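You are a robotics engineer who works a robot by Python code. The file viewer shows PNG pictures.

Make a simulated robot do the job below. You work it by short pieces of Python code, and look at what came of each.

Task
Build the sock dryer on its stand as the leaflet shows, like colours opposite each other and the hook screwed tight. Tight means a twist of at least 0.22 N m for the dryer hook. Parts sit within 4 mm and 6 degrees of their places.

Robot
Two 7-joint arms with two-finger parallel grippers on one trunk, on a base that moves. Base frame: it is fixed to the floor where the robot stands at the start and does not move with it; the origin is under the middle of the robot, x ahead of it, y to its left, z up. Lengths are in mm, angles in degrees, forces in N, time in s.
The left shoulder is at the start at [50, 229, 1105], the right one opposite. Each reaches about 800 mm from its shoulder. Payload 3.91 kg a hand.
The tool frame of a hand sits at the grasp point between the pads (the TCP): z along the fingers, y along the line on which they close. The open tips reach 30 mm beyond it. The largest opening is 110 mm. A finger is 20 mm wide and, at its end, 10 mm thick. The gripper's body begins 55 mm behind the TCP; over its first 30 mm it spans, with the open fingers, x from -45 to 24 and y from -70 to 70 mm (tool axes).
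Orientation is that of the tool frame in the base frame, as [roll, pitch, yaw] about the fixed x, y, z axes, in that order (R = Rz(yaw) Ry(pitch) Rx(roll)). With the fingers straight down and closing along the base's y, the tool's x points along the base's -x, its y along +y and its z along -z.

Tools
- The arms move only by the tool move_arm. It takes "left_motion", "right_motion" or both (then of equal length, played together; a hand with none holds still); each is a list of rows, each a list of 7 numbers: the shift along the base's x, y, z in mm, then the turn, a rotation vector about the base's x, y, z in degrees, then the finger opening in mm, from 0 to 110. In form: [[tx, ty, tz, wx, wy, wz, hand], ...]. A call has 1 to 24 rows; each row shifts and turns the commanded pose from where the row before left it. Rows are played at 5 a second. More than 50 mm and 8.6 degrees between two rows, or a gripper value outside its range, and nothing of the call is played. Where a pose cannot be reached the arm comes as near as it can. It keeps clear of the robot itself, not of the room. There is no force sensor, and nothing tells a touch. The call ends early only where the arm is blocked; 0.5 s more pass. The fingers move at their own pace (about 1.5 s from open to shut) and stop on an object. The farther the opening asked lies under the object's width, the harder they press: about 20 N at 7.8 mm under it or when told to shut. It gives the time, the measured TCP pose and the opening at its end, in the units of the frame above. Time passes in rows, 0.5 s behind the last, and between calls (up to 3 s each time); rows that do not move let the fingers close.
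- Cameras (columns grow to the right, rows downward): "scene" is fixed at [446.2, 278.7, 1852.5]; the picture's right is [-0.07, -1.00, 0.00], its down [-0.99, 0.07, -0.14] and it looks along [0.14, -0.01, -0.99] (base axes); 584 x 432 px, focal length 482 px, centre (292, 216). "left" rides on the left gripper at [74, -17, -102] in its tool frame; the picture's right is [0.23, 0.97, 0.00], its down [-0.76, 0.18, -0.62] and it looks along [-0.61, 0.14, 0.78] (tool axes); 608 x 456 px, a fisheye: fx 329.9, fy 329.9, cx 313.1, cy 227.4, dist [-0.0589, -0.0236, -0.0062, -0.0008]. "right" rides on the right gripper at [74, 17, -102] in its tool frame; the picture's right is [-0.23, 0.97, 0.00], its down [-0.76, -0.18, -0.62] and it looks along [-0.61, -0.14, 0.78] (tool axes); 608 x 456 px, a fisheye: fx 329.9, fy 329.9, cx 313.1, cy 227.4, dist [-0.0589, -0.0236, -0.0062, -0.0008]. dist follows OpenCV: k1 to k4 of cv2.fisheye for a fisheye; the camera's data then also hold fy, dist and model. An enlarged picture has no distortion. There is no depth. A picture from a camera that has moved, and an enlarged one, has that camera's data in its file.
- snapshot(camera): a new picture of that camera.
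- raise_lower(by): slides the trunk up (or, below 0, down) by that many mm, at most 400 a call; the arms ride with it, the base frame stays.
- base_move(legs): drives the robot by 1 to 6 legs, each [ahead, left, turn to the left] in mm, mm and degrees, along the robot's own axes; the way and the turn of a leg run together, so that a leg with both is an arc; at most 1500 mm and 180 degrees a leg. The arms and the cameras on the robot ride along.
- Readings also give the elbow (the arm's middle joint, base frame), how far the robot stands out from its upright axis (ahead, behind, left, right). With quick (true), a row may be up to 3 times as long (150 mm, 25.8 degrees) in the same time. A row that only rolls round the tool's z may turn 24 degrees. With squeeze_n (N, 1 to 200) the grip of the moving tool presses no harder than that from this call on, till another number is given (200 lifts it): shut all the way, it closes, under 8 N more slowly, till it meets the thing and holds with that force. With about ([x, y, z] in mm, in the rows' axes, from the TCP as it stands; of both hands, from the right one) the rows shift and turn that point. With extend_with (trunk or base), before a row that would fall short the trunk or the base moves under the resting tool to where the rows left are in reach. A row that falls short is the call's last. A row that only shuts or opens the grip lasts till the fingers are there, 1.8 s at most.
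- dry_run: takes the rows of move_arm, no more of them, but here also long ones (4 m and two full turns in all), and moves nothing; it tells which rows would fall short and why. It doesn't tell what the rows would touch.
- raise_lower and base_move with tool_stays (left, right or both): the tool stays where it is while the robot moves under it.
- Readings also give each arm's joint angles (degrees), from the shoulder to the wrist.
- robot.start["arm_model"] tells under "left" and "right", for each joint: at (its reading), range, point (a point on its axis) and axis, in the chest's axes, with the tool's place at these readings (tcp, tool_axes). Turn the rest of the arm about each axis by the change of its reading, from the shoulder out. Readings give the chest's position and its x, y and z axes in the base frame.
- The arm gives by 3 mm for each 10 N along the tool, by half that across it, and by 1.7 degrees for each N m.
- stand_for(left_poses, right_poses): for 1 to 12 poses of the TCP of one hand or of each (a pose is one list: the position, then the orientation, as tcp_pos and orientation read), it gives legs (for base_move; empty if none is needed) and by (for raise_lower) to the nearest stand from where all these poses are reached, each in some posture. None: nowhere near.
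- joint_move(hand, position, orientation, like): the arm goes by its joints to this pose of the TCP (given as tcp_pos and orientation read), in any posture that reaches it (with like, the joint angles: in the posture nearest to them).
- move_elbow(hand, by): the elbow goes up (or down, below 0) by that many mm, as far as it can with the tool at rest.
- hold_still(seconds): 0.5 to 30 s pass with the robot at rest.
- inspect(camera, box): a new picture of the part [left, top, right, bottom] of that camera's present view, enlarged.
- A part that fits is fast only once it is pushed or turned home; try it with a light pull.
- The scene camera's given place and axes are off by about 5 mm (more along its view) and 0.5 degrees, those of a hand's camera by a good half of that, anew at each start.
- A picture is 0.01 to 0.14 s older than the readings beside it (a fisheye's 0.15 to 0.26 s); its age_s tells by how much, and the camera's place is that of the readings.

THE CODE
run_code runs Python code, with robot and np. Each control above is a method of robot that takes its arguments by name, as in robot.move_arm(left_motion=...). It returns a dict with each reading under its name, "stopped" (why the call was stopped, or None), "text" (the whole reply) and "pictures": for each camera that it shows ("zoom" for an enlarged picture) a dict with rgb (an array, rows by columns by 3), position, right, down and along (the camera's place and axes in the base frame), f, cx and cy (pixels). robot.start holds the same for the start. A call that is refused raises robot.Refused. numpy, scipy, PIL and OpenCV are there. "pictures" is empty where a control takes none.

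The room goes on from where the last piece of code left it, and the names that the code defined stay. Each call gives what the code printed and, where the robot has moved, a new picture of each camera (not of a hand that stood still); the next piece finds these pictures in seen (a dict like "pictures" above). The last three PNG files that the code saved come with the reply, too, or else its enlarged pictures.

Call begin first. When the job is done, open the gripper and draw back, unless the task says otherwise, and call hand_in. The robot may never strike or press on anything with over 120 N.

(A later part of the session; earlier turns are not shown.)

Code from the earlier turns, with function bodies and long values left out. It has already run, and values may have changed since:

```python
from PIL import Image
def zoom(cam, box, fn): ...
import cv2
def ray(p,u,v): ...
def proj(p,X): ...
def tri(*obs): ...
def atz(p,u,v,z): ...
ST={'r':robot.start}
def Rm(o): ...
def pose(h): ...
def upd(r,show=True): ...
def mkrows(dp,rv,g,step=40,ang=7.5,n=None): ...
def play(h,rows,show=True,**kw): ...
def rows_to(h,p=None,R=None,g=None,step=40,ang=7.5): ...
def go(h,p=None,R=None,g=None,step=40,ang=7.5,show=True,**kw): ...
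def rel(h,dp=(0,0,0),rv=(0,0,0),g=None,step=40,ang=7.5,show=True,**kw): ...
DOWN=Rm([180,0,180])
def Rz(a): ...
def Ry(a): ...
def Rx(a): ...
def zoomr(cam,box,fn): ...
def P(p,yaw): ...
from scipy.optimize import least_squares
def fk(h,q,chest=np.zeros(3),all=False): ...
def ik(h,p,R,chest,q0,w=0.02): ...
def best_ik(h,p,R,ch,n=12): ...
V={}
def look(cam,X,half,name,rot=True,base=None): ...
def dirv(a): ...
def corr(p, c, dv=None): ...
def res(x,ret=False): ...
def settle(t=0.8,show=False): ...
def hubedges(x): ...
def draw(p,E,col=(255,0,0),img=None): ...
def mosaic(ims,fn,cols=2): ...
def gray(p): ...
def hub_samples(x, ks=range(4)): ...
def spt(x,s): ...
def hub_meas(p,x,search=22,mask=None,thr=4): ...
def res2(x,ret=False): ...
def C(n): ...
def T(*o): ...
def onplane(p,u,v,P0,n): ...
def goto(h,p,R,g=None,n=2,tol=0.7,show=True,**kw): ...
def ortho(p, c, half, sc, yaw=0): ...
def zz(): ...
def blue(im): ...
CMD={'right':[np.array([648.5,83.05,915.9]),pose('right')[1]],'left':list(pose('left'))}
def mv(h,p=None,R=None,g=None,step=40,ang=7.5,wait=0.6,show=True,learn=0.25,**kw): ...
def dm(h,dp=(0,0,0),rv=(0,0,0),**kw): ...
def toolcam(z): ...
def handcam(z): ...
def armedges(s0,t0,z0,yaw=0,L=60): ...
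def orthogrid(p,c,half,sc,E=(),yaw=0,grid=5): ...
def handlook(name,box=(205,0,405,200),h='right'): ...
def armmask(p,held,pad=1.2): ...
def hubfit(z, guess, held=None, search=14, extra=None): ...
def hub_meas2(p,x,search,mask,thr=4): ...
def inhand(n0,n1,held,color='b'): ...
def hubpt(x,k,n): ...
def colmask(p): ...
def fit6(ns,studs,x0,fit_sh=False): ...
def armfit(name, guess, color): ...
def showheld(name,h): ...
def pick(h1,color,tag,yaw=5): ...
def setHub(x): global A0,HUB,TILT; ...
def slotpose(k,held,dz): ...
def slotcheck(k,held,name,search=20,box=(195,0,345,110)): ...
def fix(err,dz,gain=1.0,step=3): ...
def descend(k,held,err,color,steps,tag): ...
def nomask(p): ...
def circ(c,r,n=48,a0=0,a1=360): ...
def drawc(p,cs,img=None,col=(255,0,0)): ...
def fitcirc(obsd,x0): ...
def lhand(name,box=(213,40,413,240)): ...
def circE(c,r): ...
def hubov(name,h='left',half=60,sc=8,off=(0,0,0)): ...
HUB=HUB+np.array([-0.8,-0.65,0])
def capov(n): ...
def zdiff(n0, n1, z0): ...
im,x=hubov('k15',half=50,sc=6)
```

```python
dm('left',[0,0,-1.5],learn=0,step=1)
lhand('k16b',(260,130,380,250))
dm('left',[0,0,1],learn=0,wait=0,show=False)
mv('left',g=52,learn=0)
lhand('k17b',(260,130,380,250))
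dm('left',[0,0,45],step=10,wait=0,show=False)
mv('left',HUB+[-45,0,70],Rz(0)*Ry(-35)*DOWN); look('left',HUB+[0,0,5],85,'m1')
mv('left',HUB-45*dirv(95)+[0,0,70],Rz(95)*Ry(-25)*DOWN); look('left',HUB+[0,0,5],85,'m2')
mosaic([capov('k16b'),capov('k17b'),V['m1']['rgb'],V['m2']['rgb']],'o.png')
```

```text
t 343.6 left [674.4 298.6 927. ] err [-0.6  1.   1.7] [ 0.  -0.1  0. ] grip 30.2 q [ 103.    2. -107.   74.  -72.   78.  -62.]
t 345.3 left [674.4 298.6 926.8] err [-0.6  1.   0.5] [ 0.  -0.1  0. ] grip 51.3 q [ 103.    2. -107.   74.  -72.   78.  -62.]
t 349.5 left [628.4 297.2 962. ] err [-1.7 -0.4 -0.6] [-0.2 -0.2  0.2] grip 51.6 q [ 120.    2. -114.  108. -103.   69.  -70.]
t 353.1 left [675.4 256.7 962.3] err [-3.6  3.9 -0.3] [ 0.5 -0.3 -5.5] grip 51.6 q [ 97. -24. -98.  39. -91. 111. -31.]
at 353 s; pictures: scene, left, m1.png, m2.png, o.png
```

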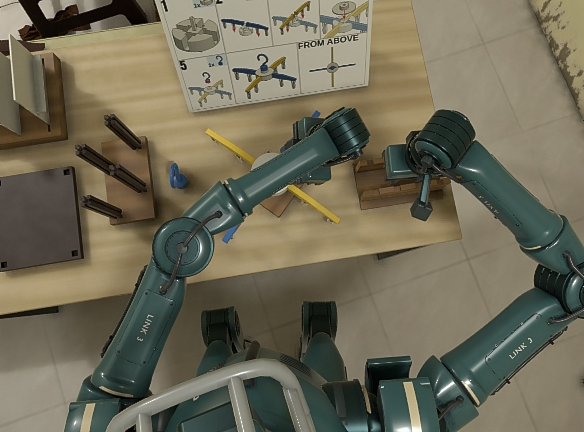

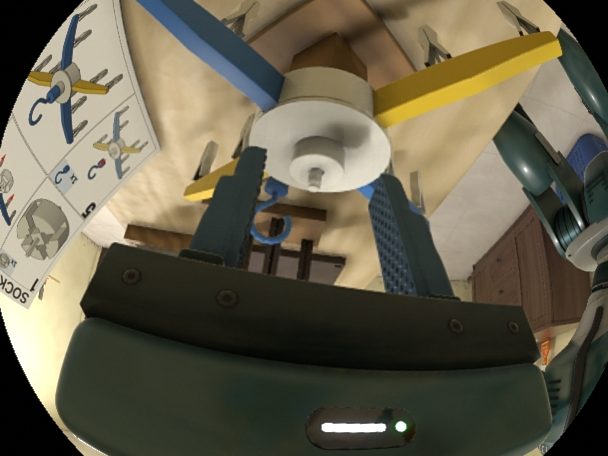

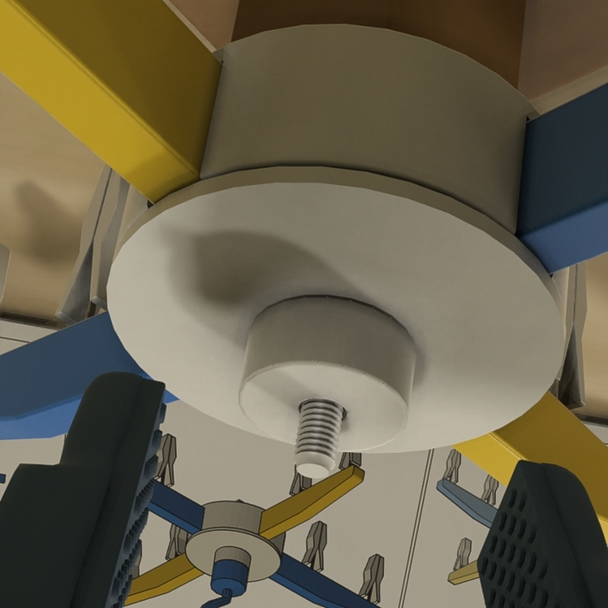

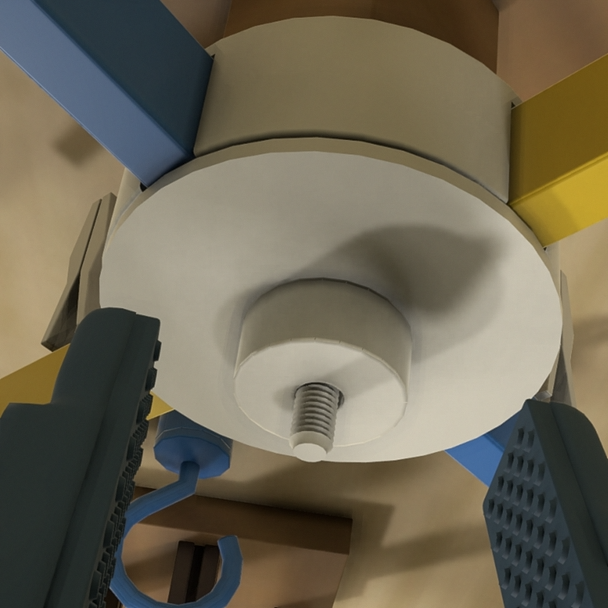

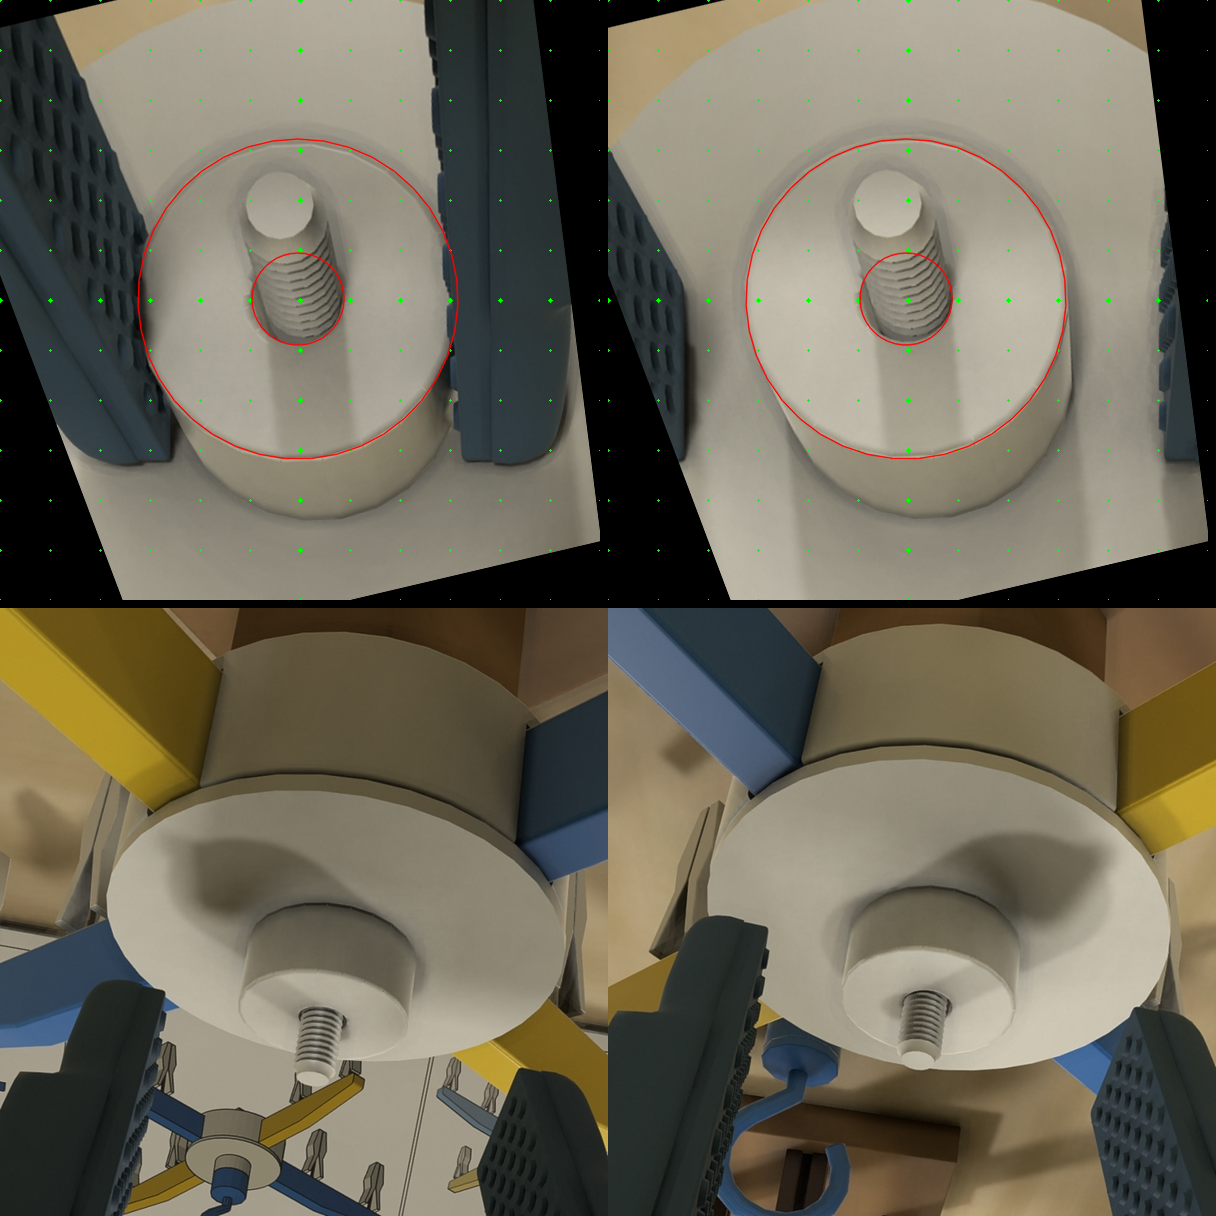

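```python
print('stud top',T(('m1',314,472),('m2',310,454)),'boss top',T(('m1',323,410),('m2',318,394)))
CMD['left']=list(pose('left'))
mv('left',[675,300,1010],Rz(92)*DOWN,step=20,learn=.6)
HK=np.array([696.9,507.4,803.])
mv('left',[690,425,945],Rz(95)*Ry(-12)*DOWN,step=20,learn=.5); look('left',HK+[0,0,25],65,'hk3')
mv('left',[650,470,960],Rz(40)*DOWN,step=20); look('left',HK+[0,0,25],65,'hk4')
mosaic([V['hk3']['rgb'],V['hk4']['rgb']],'o.png')
```

```text
stud top (array([675.5, 299. , 922.7]), [0.5, 0.5]) boss top (array([675.5, 298.9, 909.7]), [0.6, 0.6])
t 355.0 left [ 676.5  301.2 1010.1] err [1.5 1.2 0.1] [-0.1 -0.   0.1] grip 51.6 q [100.   3. -86.  70. -82.  98. -20.]
t 357.6 left [689.8 424.8 946.6] err [-0.2 -0.2  1.6] [-0.2 -0.2  0.3] grip 51.6 q [ 96.  17. -94.  81. -88. 100. -22.]
t 360.2 left [650.5 468.  959. ] err [ 0.5 -2.  -1. ] [-0.  -0.3 -0. ] grip 51.6 q [ 94.  35. -88. 100. -86.  94. -75.]
at 360 s; pictures: scene, left, hk3.png, hk4.png, o.png
```

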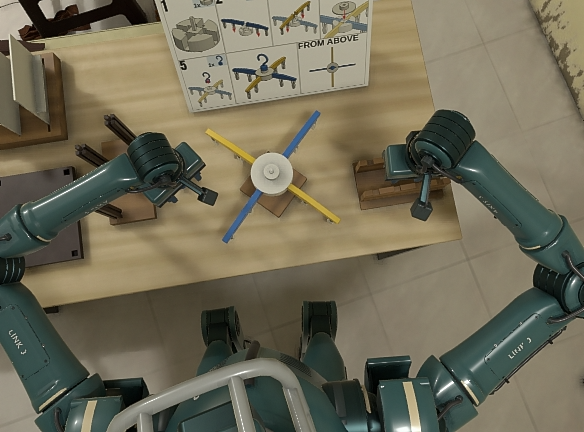

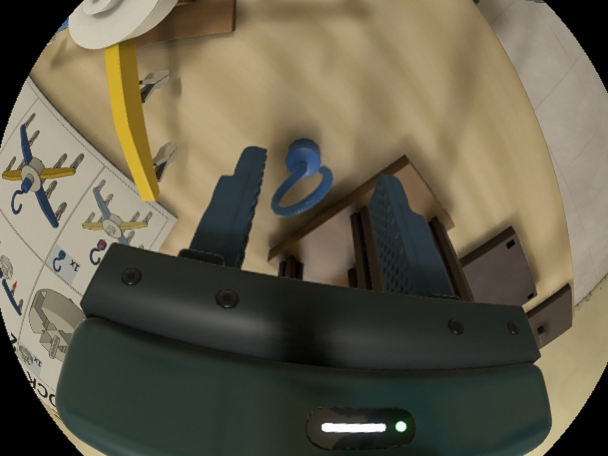

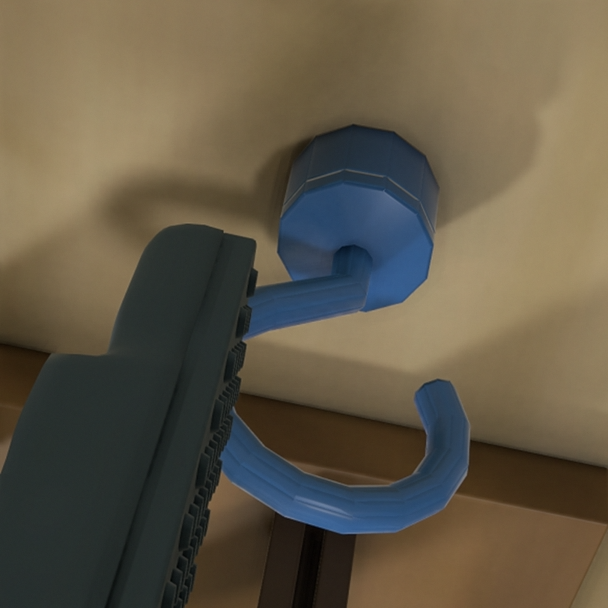

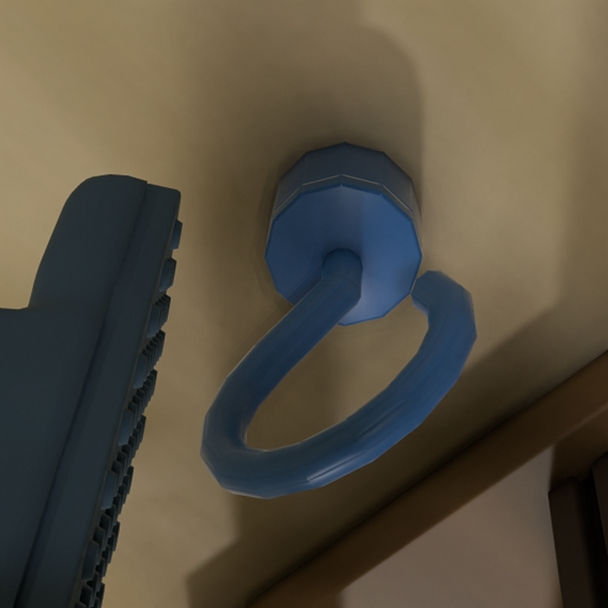

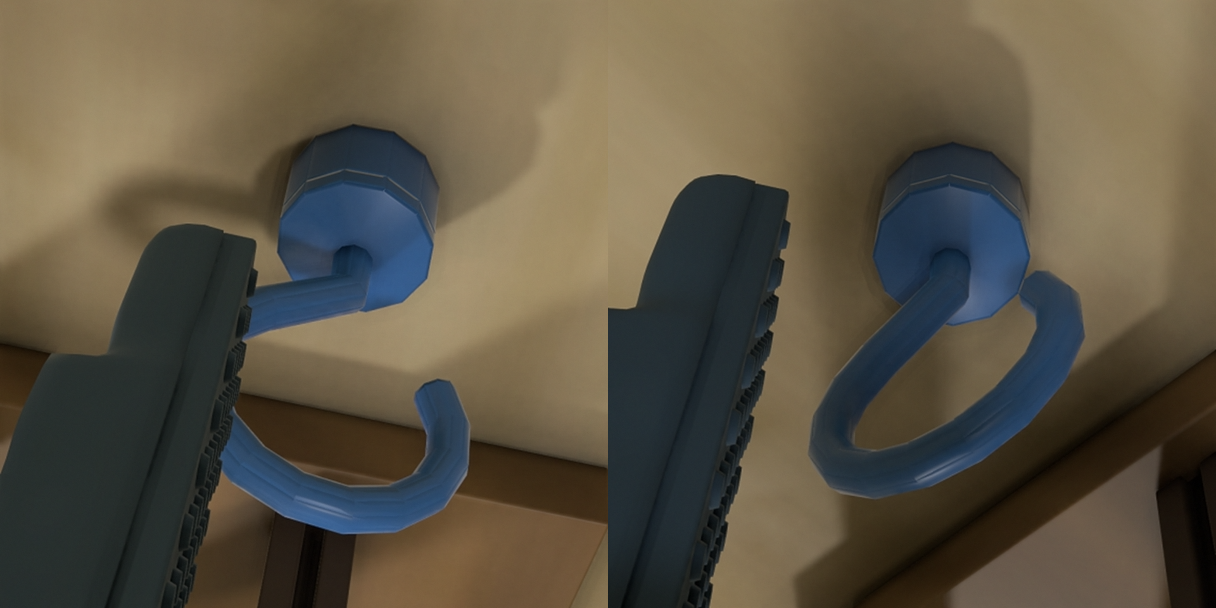

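```python
print('nut top',fitcirc({'hk3':[(278,250),(435,247),(349,182),(403,302),(283,215),(419,213),(430,280),(292,279)],'hk4':[(266,255),(421,260),(342,185),(345,324),(274,220),(413,220),(412,292),(382,317)],'hk1':[(313,305),(449,352),(385,263),(390,388),(322,272),(442,302)]},[697,507,803,14]))
print('nut bottom',fitcirc({'hk3':[(354,124),(393,131),(424,154),(317,136),(439,189)],'hk4':[(345,142),(383,151),(307,152),(411,177),(279,180)],'hk1':[(387,237),(428,246),(461,273),(476,316)]},[697,507,778,14]))
ring={'hk1':[(150,375),(200,425),(290,448),(370,442),(410,415)],'hk3':[(240,450),(290,492),(360,510),(420,488),(447,440),(435,392)],'hk4':[(225,440),(265,472),(350,445),(420,385),(450,325),(432,288)]}
def f(v):
    n=dirv(v[3]+90); return np.array([np.linalg.norm(onplane(C(k),u,w,v[:3],n)-v[:3])-v[4] for k,pts in ring.items() for u,w in pts]+[(v[0]-697)*.5,(v[1]-507.4)*.5])
s=least_squares(f,[697,507,845,5,22]); print('ring',s.x.round(1),np.abs(s.fun).max().round(2))
print('ring tip',T(('hk3',435,390),('hk4',430,288),('hk1',407,395)),'knee',T(('hk3',349,293),('hk4',340,290),('hk1',357,341)))
print('post top',T(('hk3',313,540),('sc',240,213)) if 0 else '')
```

```text
nut top (array([696.69, 508.14, 799.45,  15.92]), np.float64(1.66))
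nut bottom (array([696.77, 508.05, 780.45,  16.08]), np.float64(1.04))
ring [696.8 508.3 845.9  -5.4  23.5] 1.77
ring tip (array([677.2, 509.2, 833. ]), [0.7, 1.1, 0.8]) knee (array([696.6, 507.5, 814. ]), [0.9, 0.5, 0.8])
post top
at 360 s; pictures: none, as the robot has not moved
```

```python
r=upd(robot.raise_lower(by=70)); settle(0.6)
for h in CMD: CMD[h][0]=CMD[h][0]+[0,0,70]
print([ (pose(h)[0]-CMD[h][0]).round(1) for h in CMD], ST['r']['chest position'])
HK=np.array([696.8,508.2,846.])
mv('left',[690,480,1000],Rz(85)*DOWN,g=76,step=20)
mv('left',HK+[0,0,70],step=15); print(ST['r']['left_elbow'])
def ringE(c,yaw,r=23.5):
    P_=np.array([np.array(c)+r*(np.cos(a)*dirv(yaw)+np.sin(a)*np.array([0,0,1])) for a in np.radians(np.linspace(-35,215,20))]); return list(zip(P_[:-1],P_[1:]))
z=lhand('hk5'); p=handcam(z)
im=draw(p,ringE([0,0,-70],-90)+circE([0,0,-116],16)); Image.fromarray(im).save('o.png')
```

```text
t 361.6 stopped None
  left [650.6, 467.7, 1028.8] [-179.8, 0.1, -140.0] 51.6 [95.4, 34.6, -88.6, 99.6, -85.0, 93.5, -74.7]
  right [619.8, 61.1, 1118.8] [180.0, -0.1, 180.0] 29.9 [101.1, 57.9, -78.9, 103.9, -78.8, 108.2, -131.6]
[array([0.7, 0.5, 0.2]), array([-0.4, -2.3, -0. ])] [191.1, 344.7, 1172.4]
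t 364.7 left [690.8 478.1 999.8] err [ 0.8 -1.9 -0.2] [ 0.1 -0.  -0. ] grip 75.5 q [ 93.  32. -90.  90. -88.  91. -37.]
t 366.8 left [696.  507.  916.7] err [-0.8 -1.2  0.7] [0.1 0.1 0. ] grip 75.5 q [ 85.  35. -94.  88. -94.  83. -41.]
[506.1, 735.9, 1150.1]
at 367 s; pictures: scene, right, left, o.png
```

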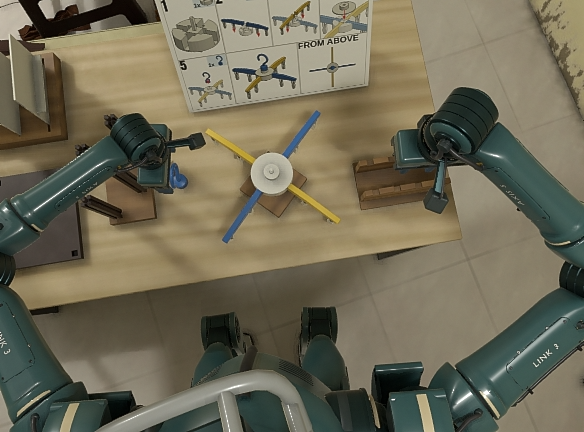

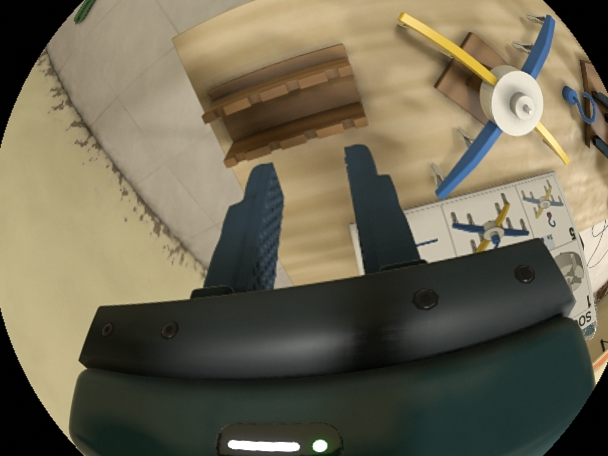

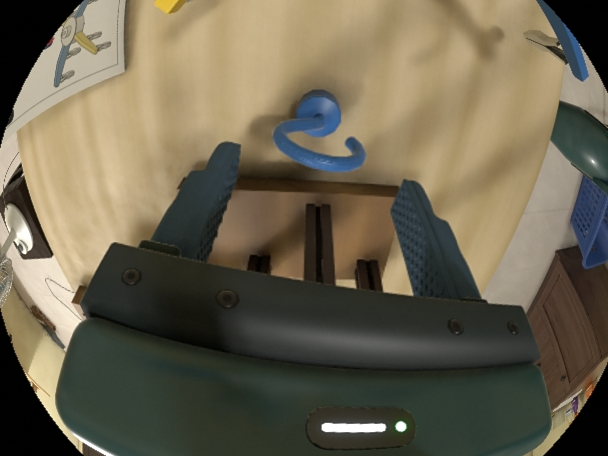

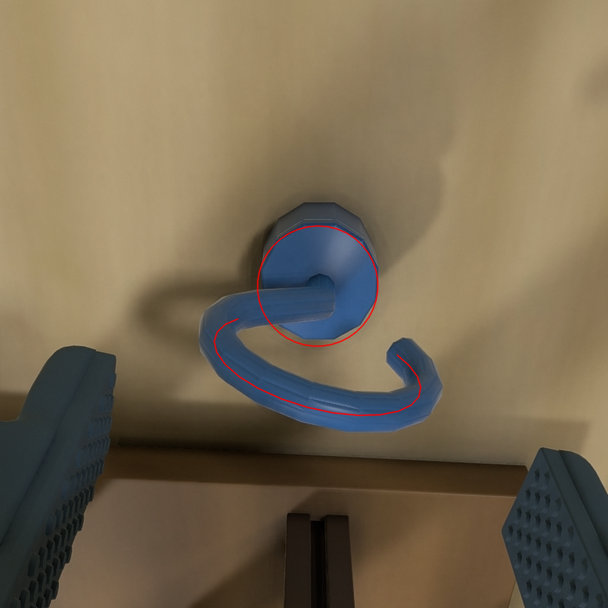

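```python
print('post face',atz(C('hk5'),318,514,790),atz(C('hk5'),288,514,790),atz(C('hk5'),348,515,790))
mv('right',[500,230,1080],Rz(20)*Ry(-30)*DOWN,step=30)
look('right',[690,560,960],110,'gap');
```

```text
post face [685.1 587.4 790. ] [695.1 588.9 790. ] [675.  586.4 790. ]
!! off target [ 19.6 -24.8   6.7] [-0.9  4.9 -2.9] None
t 369.3 right [ 519.6  205.2 1086.7] err [ 19.6 -24.8   6.7] [-0.9  4.9 -2.9] grip 29.9 q [  98.   52.  -75.  144.  -94.   92. -105.]
at 369 s; pictures: scene, right, gap.png
```

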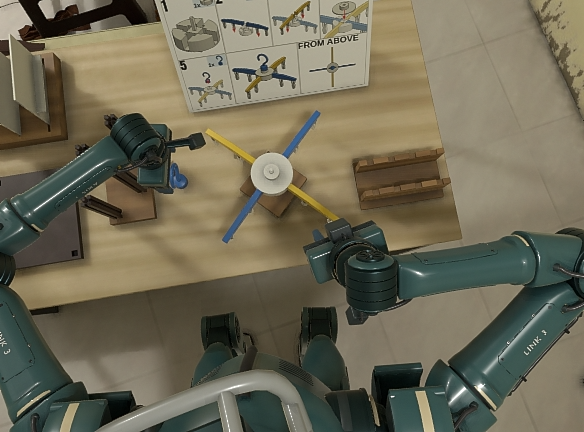

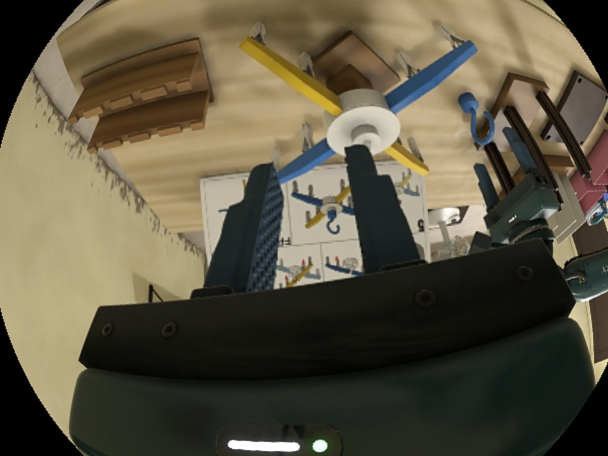

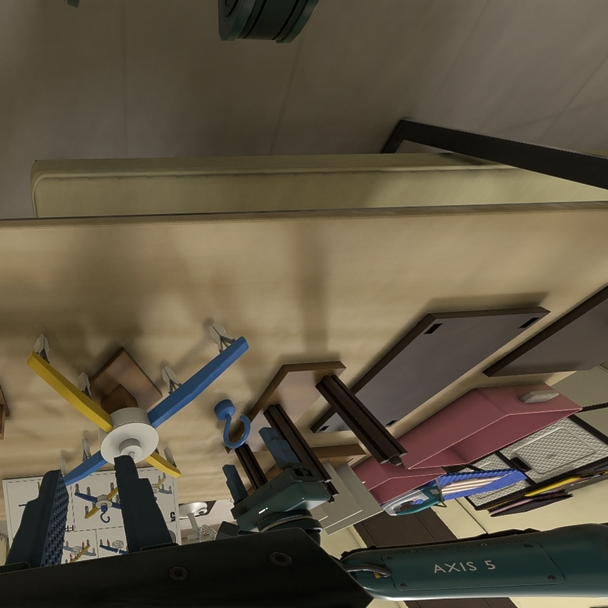

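```python
mv('left',HK+[0,0,35],step=8)
mv('left',HK+[0,0,5],step=6); print(ST['r']['left_elbow'])
z=lhand('hk6',(213,70,413,270)); p=handcam(z)
im=draw(p,ringE([0,0,-5],-90)+circE([0,0,-51],16)); Image.fromarray(im).save('o.png')
zoomr('right',[470,110,608,300],'gap.png');
```

```text
t 371.2 left [696.3 507.8 881.4] err [-0.5 -0.4  0.4] [0.1 0.1 0. ] grip 75.5 q [ 81.  34. -96.  86. -97.  79. -42.]
t 373.4 left [697.3 508.3 850.6] err [ 0.5  0.1 -0.4] [0.  0.1 0. ] grip 75.5 q [ 78.  33. -97.  84. -98.  76. -42.]
[504.1, 725.6, 1117.6]
at 373 s; pictures: scene, left, o.png, gap.png
```

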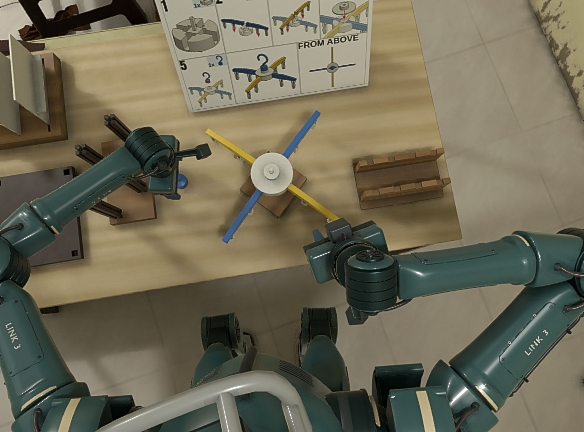

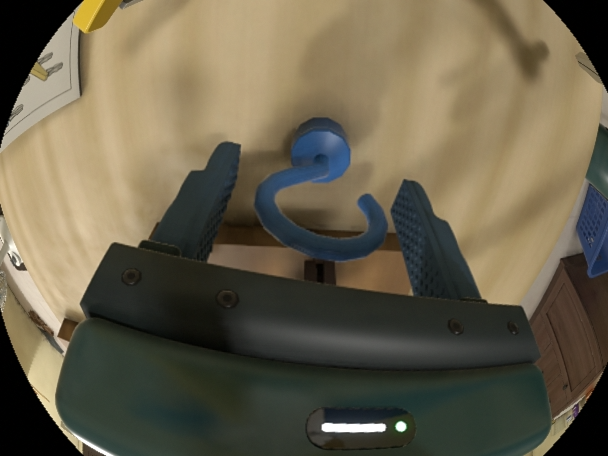

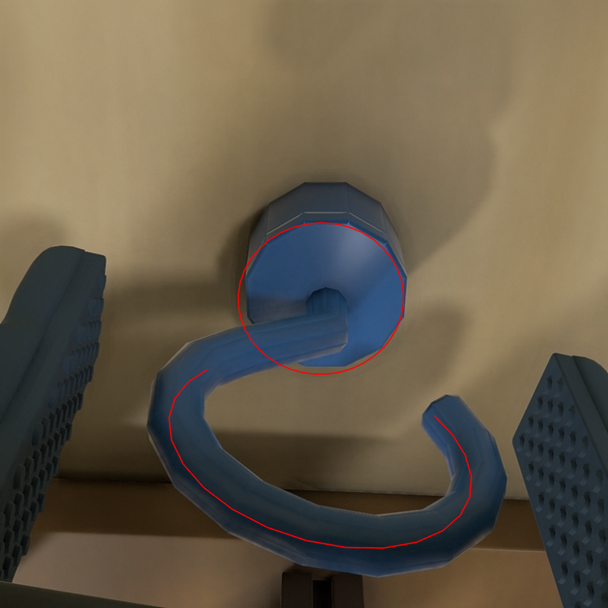

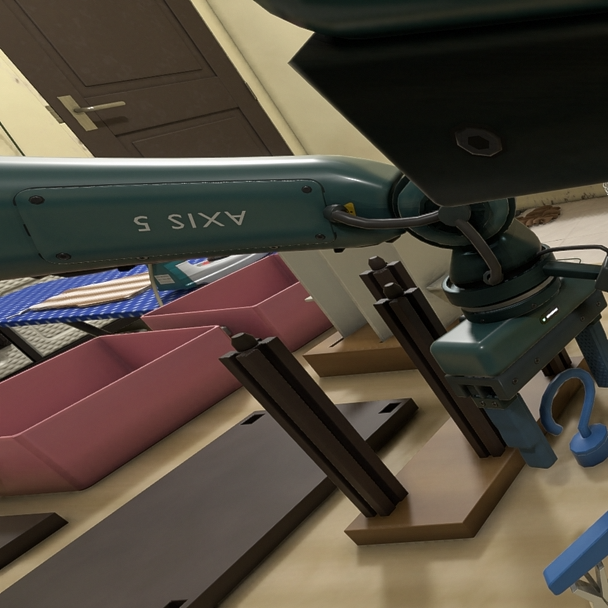

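```python
dm('left',0.8*dirv(175),learn=0,wait=0,show=False)
mv('left',g=58,wait=0,show=False); mv('left',g=53,wait=0); mv('left',g=44,wait=0.8)
z=lhand('hk7',(213,70,413,270)); i1=draw(handcam(z),ringE([0,0,-5],-90)+circE([0,0,-51],16))
dm('left',[0,0,15],step=4)
z=lhand('hk8',(213,70,413,270)); i2=draw(handcam(z),ringE([0,0,-5],-90)+circE([0,0,-51],16))
mosaic([i1,i2],'o.png')
```

```text
t 375.0 left [696.6 508.8 851. ] err [0.5 0.5 0.1] [ 0.  -0.1 -0. ] grip 55.5 q [ 78.  33. -97.  84. -99.  76. -42.]
t 376.4 left [696.6 508.8 851. ] err [0.5 0.5 0.1] [ 0.  -0.1 -0. ] grip 54.9 q [ 78.  33. -97.  84. -99.  76. -42.]
t 378.2 left [695.7 509.  866. ] err [-0.4  0.7  0.1] [ 0.  -0.1 -0. ] grip 54.9 q [ 80.  34. -96.  85. -98.  77. -42.]
at 378 s; pictures: scene, left, o.png
```

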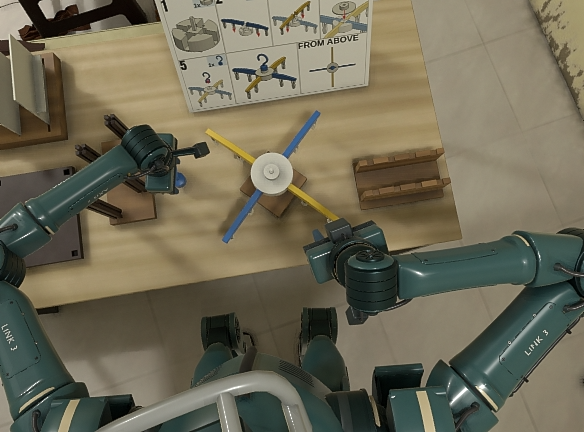

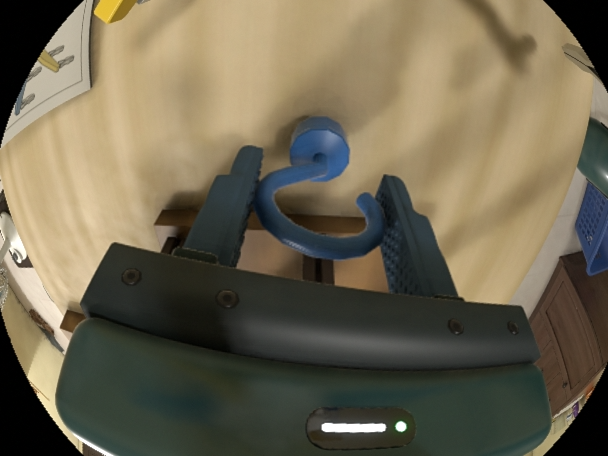

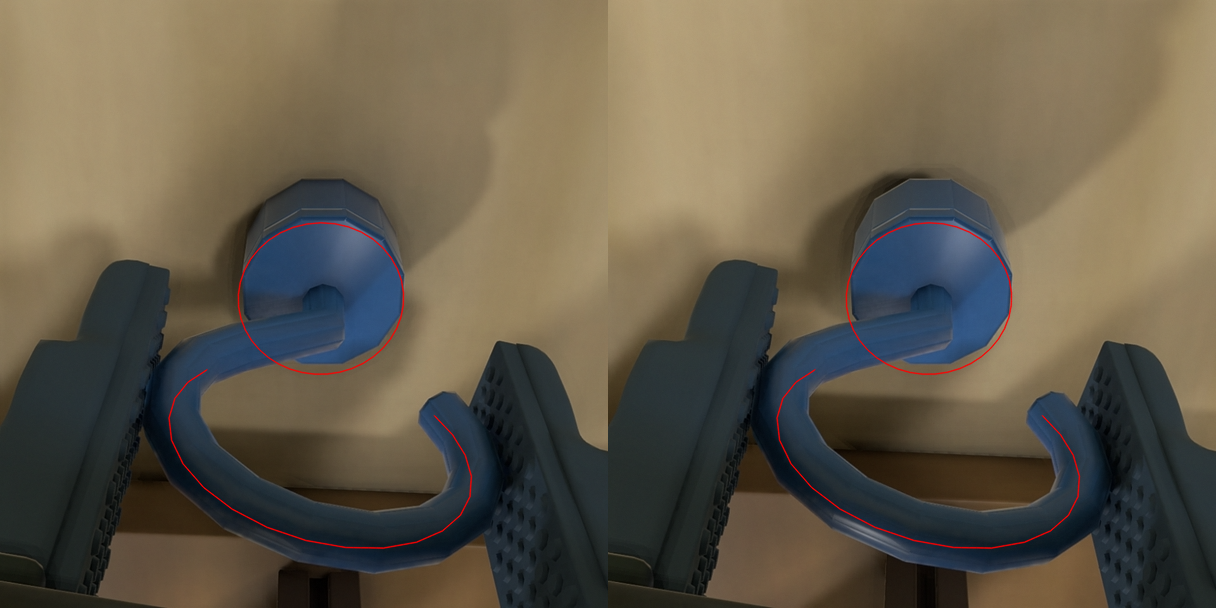

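```python
dm('left',[0,0,15],step=8,wait=0,show=False)
mv('left',[640,464,881],step=12)
mv('left',[640,464,881],Rz(5)*DOWN,ang=5)
z=lhand('hk9',(213,70,413,270)); i1=draw(handcam(z),ringE([0,0,-5],-90)+circE([0,0,-51],16))
mv('left',[640,464,855],step=5)
mv('left',[640,464,850.3],step=1.5,learn=0)
z=lhand('hk10',(213,70,413,270)); i2=draw(handcam(z),ringE([0,0,-5],-90)+circE([0,0,-51],16))
mosaic([i1,i2],'o.png')
```

```text
t 381.3 left [640.2 463.7 881.7] err [ 0.2 -0.3  0.7] [ 0. -0. -0.] grip 54.9 q [  80.   33.  -96.   99. -100.   80.  -28.]
t 385.7 left [639.6 463.  881.9] err [-0.4 -1.   0.9] [ 0.  -0.2  0.1] grip 54.9 q [  84.   33. -100.   99.  -98.   77. -108.]
t 387.9 left [640.3 464.  855.3] err [0.3 0.  0.3] [ 0.  -0.2  0.1] grip 54.9 q [  81.   32. -102.   97. -100.   75. -108.]
t 389.5 left [640.4 464.  851.4] err [0.4 0.  1.1] [ 0.  -0.1  0.1] grip 54.9 q [  81.   32. -102.   97. -100.   74. -108.]
at 390 s; pictures: scene, left, o.png
```

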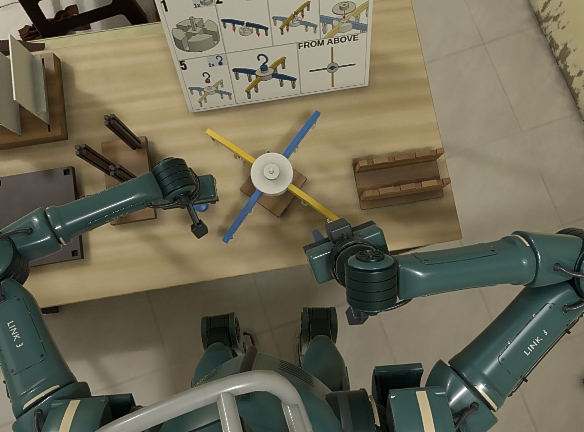

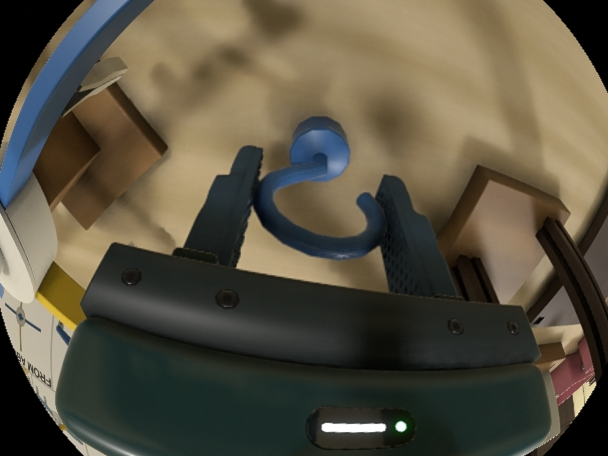

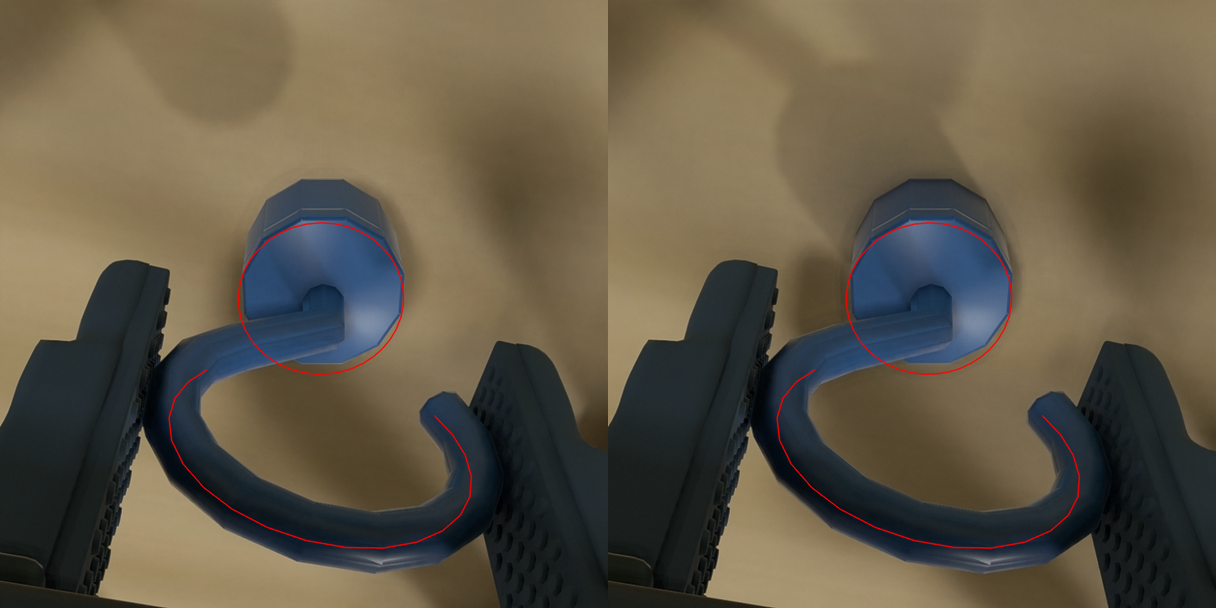

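```python
mv('left',g=74,learn=0)
z=lhand('hk11',(213,70,413,270)); i1=draw(handcam(z),ringE([0,0,-5],-90)+circE([0,0,-51],16))
mv('left',[640,464,920],step=10)
mv('left',[640,464,920],Rz(95)*DOWN,g=34)
z=lhand('hk12',(213,40,413,240)); i2=draw(handcam(z),ringE([0,0,-74],0)+circE([0,0,-120.5],16))
mosaic([i1,i2],'o.png')
```

```text
t 390.9 left [640.6 463.3 850.9] err [ 0.6 -0.7  0.6] [ 0.  -0.1 -0. ] grip 73.9 q [  80.   32. -102.   97. -100.   74. -108.]
t 393.3 left [641.  464.5 921.6] err [1.  0.5 1.6] [ 0.  -0.1  0.1] grip 73.9 q [  87.   34.  -98.  101.  -94.   81. -108.]
t 396.7 left [639.9 465.2 920.8] err [-0.1  1.2  0.8] [-0.2 -0.  -0.1] grip 34.1 q [ 87.  34. -98. 101. -94.  81. -18.]
at 397 s; pictures: scene, left, o.png
```

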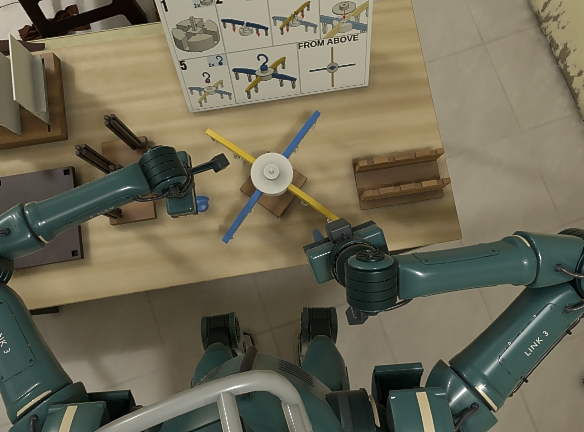

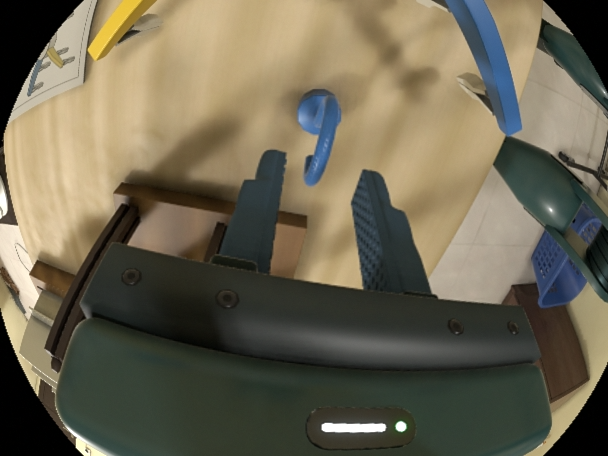

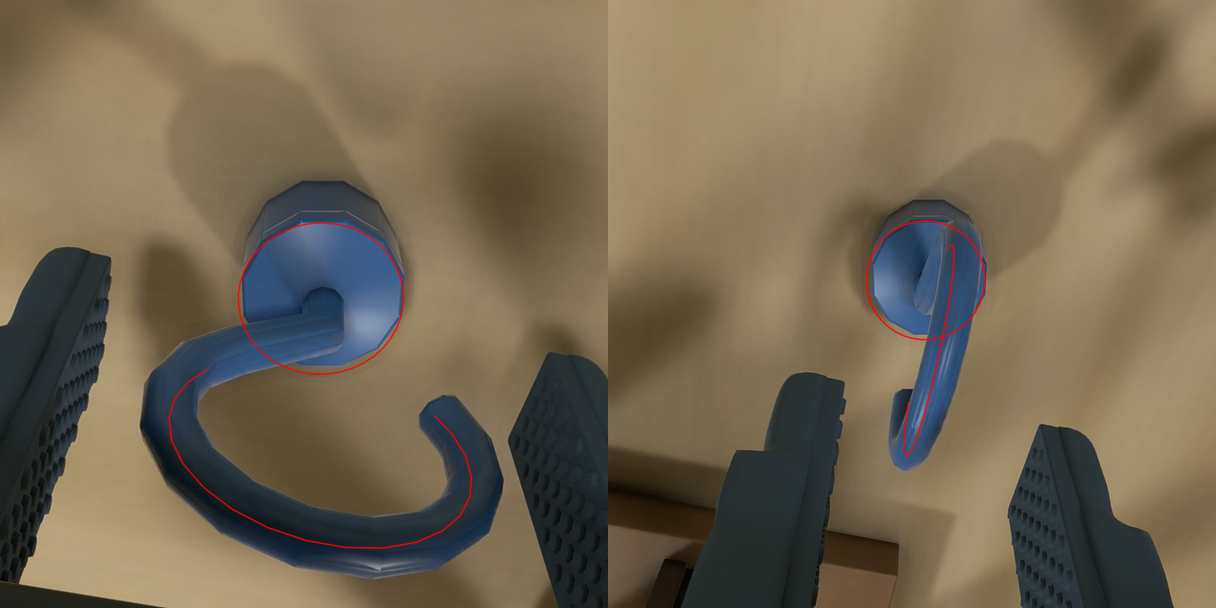

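```python
top11=[(303,220),(343,220),(382,243),(402,275),(400,317),(376,350),(338,366),(246,318),(245,281),(266,243)]
top12=[(307,218),(335,219),(283,233),(266,260),(266,292),(283,319),(310,334)]
print('top',fitcirc({'hk11':top11,'hk12':top12},[640,464,799,15.5]))
print('bot',fitcirc({'hk11':[(303,181),(345,181),(381,202),(267,201)],'hk12':[(306,200),(335,200),(361,213),(282,215)]},[640,464,779,15.5]))
def hfit(name,pts,z,r=None):
    p=handcam(V[name]); P_=np.array([onplane(p,u,v,[0,0,z],np.array([0,0,1.])) for u,v in pts])[:,:2]
    s=least_squares(lambda v:np.linalg.norm(P_-v[:2],axis=1)-(v[2] if r is None else r),[0,0,15.5]); return s.x.round(2)
for z in(-49,-51,-53): print(z,hfit('hk11',top11,z),hfit('hk12',top12,z-69.7))
mv('left',[640,464,875],step=10)
mv('left',[640,464,838],step=6)
z=lhand('hk13',(238,95,388,245)); Image.fromarray(z['rgb']).save('o.png')
```

```text
top (array([640.91, 463.88, 797.98,  15.64]), np.float64(1.32))
bot (array([640.35, 463.61, 787.17,  18.19]), np.float64(0.85))
-49 [-2.1   0.07 15.39] [-1.99  0.95 15.62]
-51 [-1.15  0.33 15.59] [-1.34  1.13 15.76]
-53 [-0.2   0.59 15.79] [-0.68  1.32 15.9 ]
t 398.6 left [639.6 463.5 876.3] err [-0.4 -0.5  1.3] [-0.  -0.2 -0.2] grip 34.1 q [  82.   33. -100.   99.  -99.   77.  -18.]
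t 400.9 left [640.5 462.5 840.2] err [ 0.5 -1.5  2.2] [-0.  -0.2 -0.1] grip 34.1 q [  79.   32. -101.   96. -102.   74.  -18.]
at 401 s; pictures: scene, left, o.png
```

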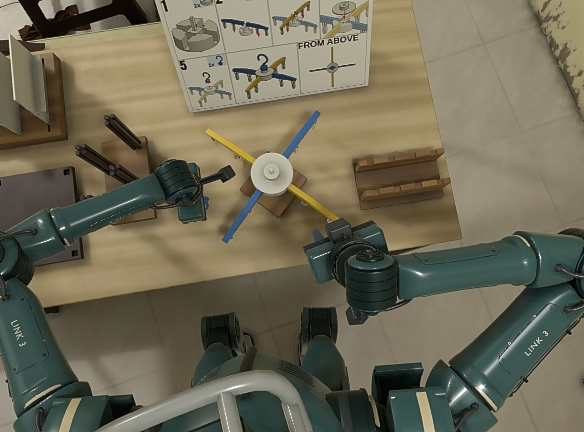

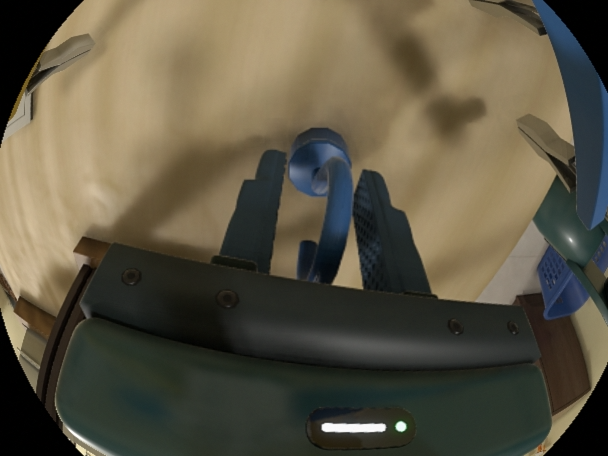

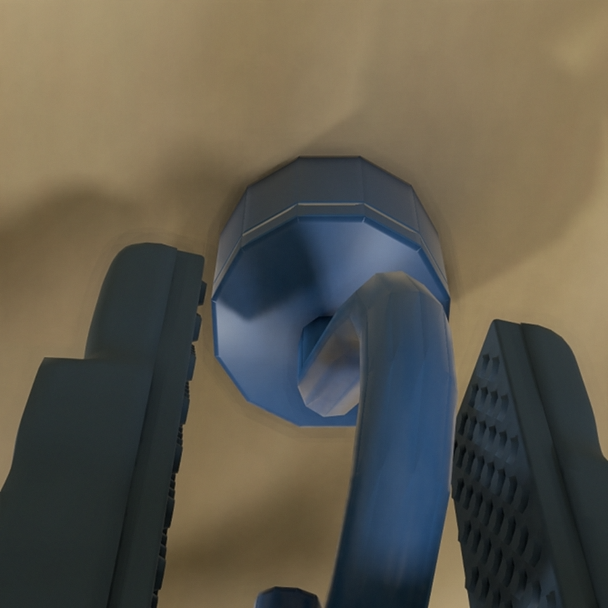

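```python
top13=[(299,217),(363,216),(420,247),(451,300),(244,246),(212,298),(215,356),(245,401),(297,426)]
bot13=[(299,156),(360,156),(412,185),(247,185)]
for z in(-39,-40,-41,-42): print(z,hfit('hk13',top13,z))
for z in(-58,-60,-62,-64): print(z,hfit('hk13',bot13,z,15.8))
print(CMD['left'][0])
```

```text
-39 [ 0.37  0.45 15.87]
-40 [ 0.9   0.59 15.98]
-41 [ 1.42  0.74 16.1 ]
-42 [ 1.95  0.88 16.21]
-58 [-0.09  0.27 15.5 ]
-60 [ 0.61  0.46 15.5 ]
-62 [ 1.3   0.66 15.5 ]
-64 [ 2.    0.85 15.5 ]
[640.125 463.625 838.55 ]
at 401 s; pictures: none, as the robot has not moved
```

```python
dm('left',[-0.6,0.9,0],learn=0)
mv('left',g=12,wait=0,show=False); mv('left',g=8,wait=0.5); mv('left',g=0,wait=0.8)
def poly12(c,r,a0): P_=np.array([np.array(c)+r*dirv(a0+30*i) for i in range(13)]); return list(zip(P_[:-1],P_[1:]))
z=lhand('hk14',(238,95,388,245)); i1=draw(handcam(z),circE([0,0,-40],16)+circE([0,0,-60.5],16))
dm('left',[0,0,15],step=4)
z=lhand('hk15',(238,95,388,245))
mosaic([i1,z['rgb']],'o.png')
```

```text
t 401.9 left [639.1 462.9 840. ] err [-0.4 -1.6  1.5] [-0.  -0.1 -0.1] grip 34.1 q [  79.   32. -101.   96. -102.   74.  -18.]
t 404.0 left [639.  462.9 840. ] err [-0.5 -1.6  1.5] [-0.  -0.  -0.1] grip 8.2 q [  79.   32. -101.   96. -102.   74.  -18.]
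t 405.4 left [639.  462.9 840. ] err [-0.5 -1.6  1.5] [-0.  -0.  -0.1] grip 8.0 q [  79.   32. -101.   96. -102.   74.  -18.]
t 407.2 left [638.4 464.  855.2] err [-1.1 -0.5  1.7] [-0.  -0.1 -0.1] grip 8.0 q [  80.   33. -101.   98. -101.   75.  -18.]
at 407 s; pictures: scene, left, o.png
```

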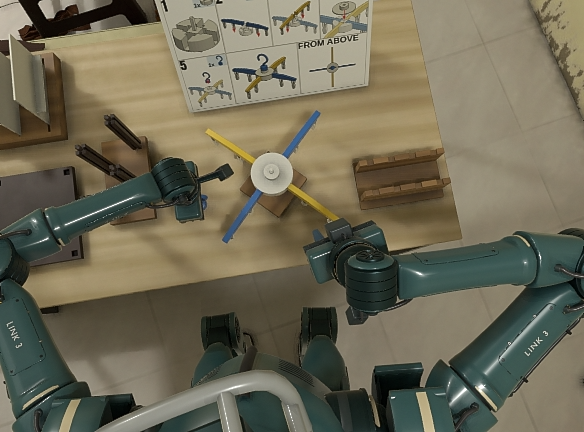

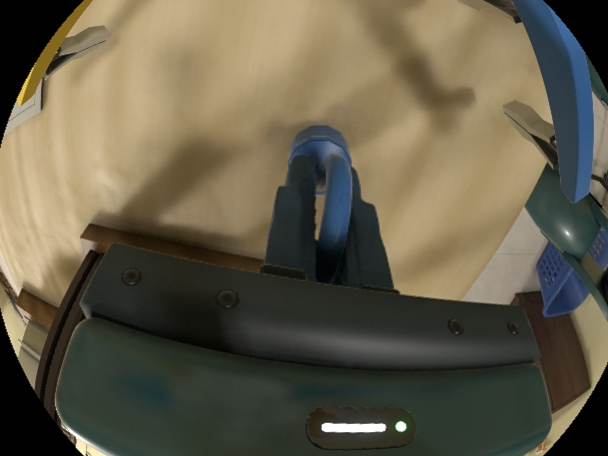

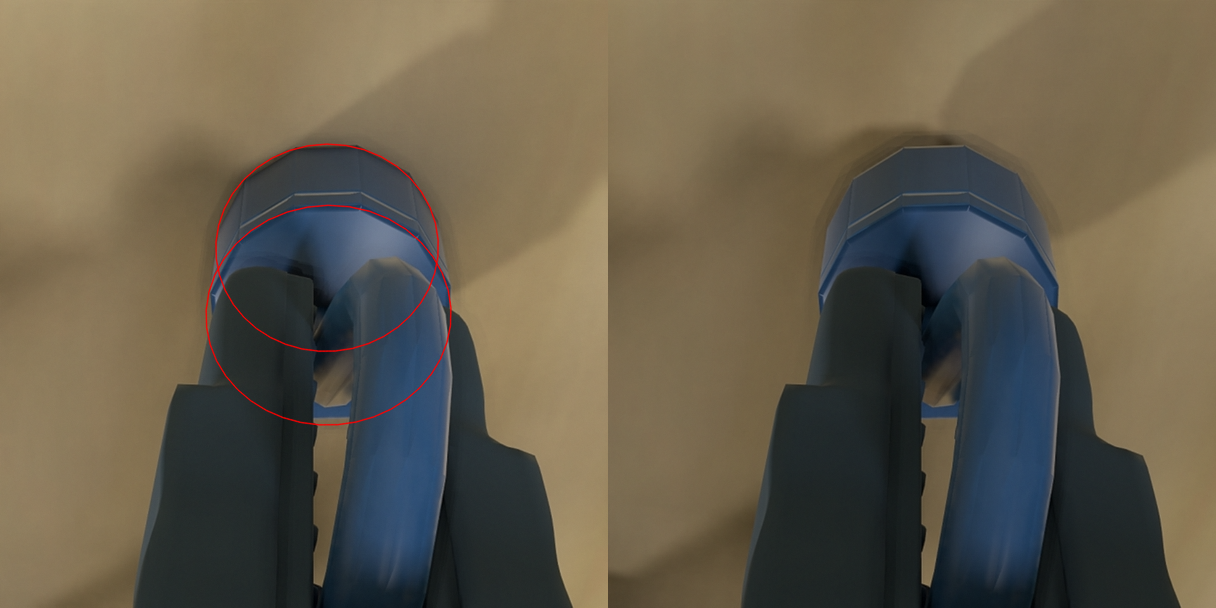

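```python
top15=[(296,209),(361,206),(418,237),(449,290),(241,238),(211,295)]; bot15=[(297,148),(356,146),(410,174),(245,177)]
print(hfit('hk15',top15,-40.3,15.9),hfit('hk15',top15,-40.3),hfit('hk15',bot15,-60.8,15.9))
STUD=np.array([675.5,298.6,922.7])
mv('left',[640,464,1050],step=20,wait=0,show=False)
mv('left',np.r_[STUD[:2],1050],Rz(180)*DOWN,step=25,wait=0,show=False)
mv('left',np.r_[STUD[:2],1045],Rz(265)*DOWN)
z=lhand('n1',(233,30,393,190))
zs=STUD[2]-CMD['left'][0][2]
Image.fromarray(draw(handcam(z),circE([0,0,zs],3)+circE([0,0,zs-13],16)+circE([0,0,zs-27],43.5))).save('o.png')
```

```text
[-0.19  0.22 15.5 ] [-0.31  0.2  15.81] [-0.2   0.22 15.5 ]
t 415.9 left [ 676.6  297.4 1044.6] err [ 1.1 -1.2 -0.4] [0.  0.  0.1] grip 8.0 q [102.   3. -97.  71. -76.  88. 153.]
at 416 s; pictures: scene, left, o.png
```

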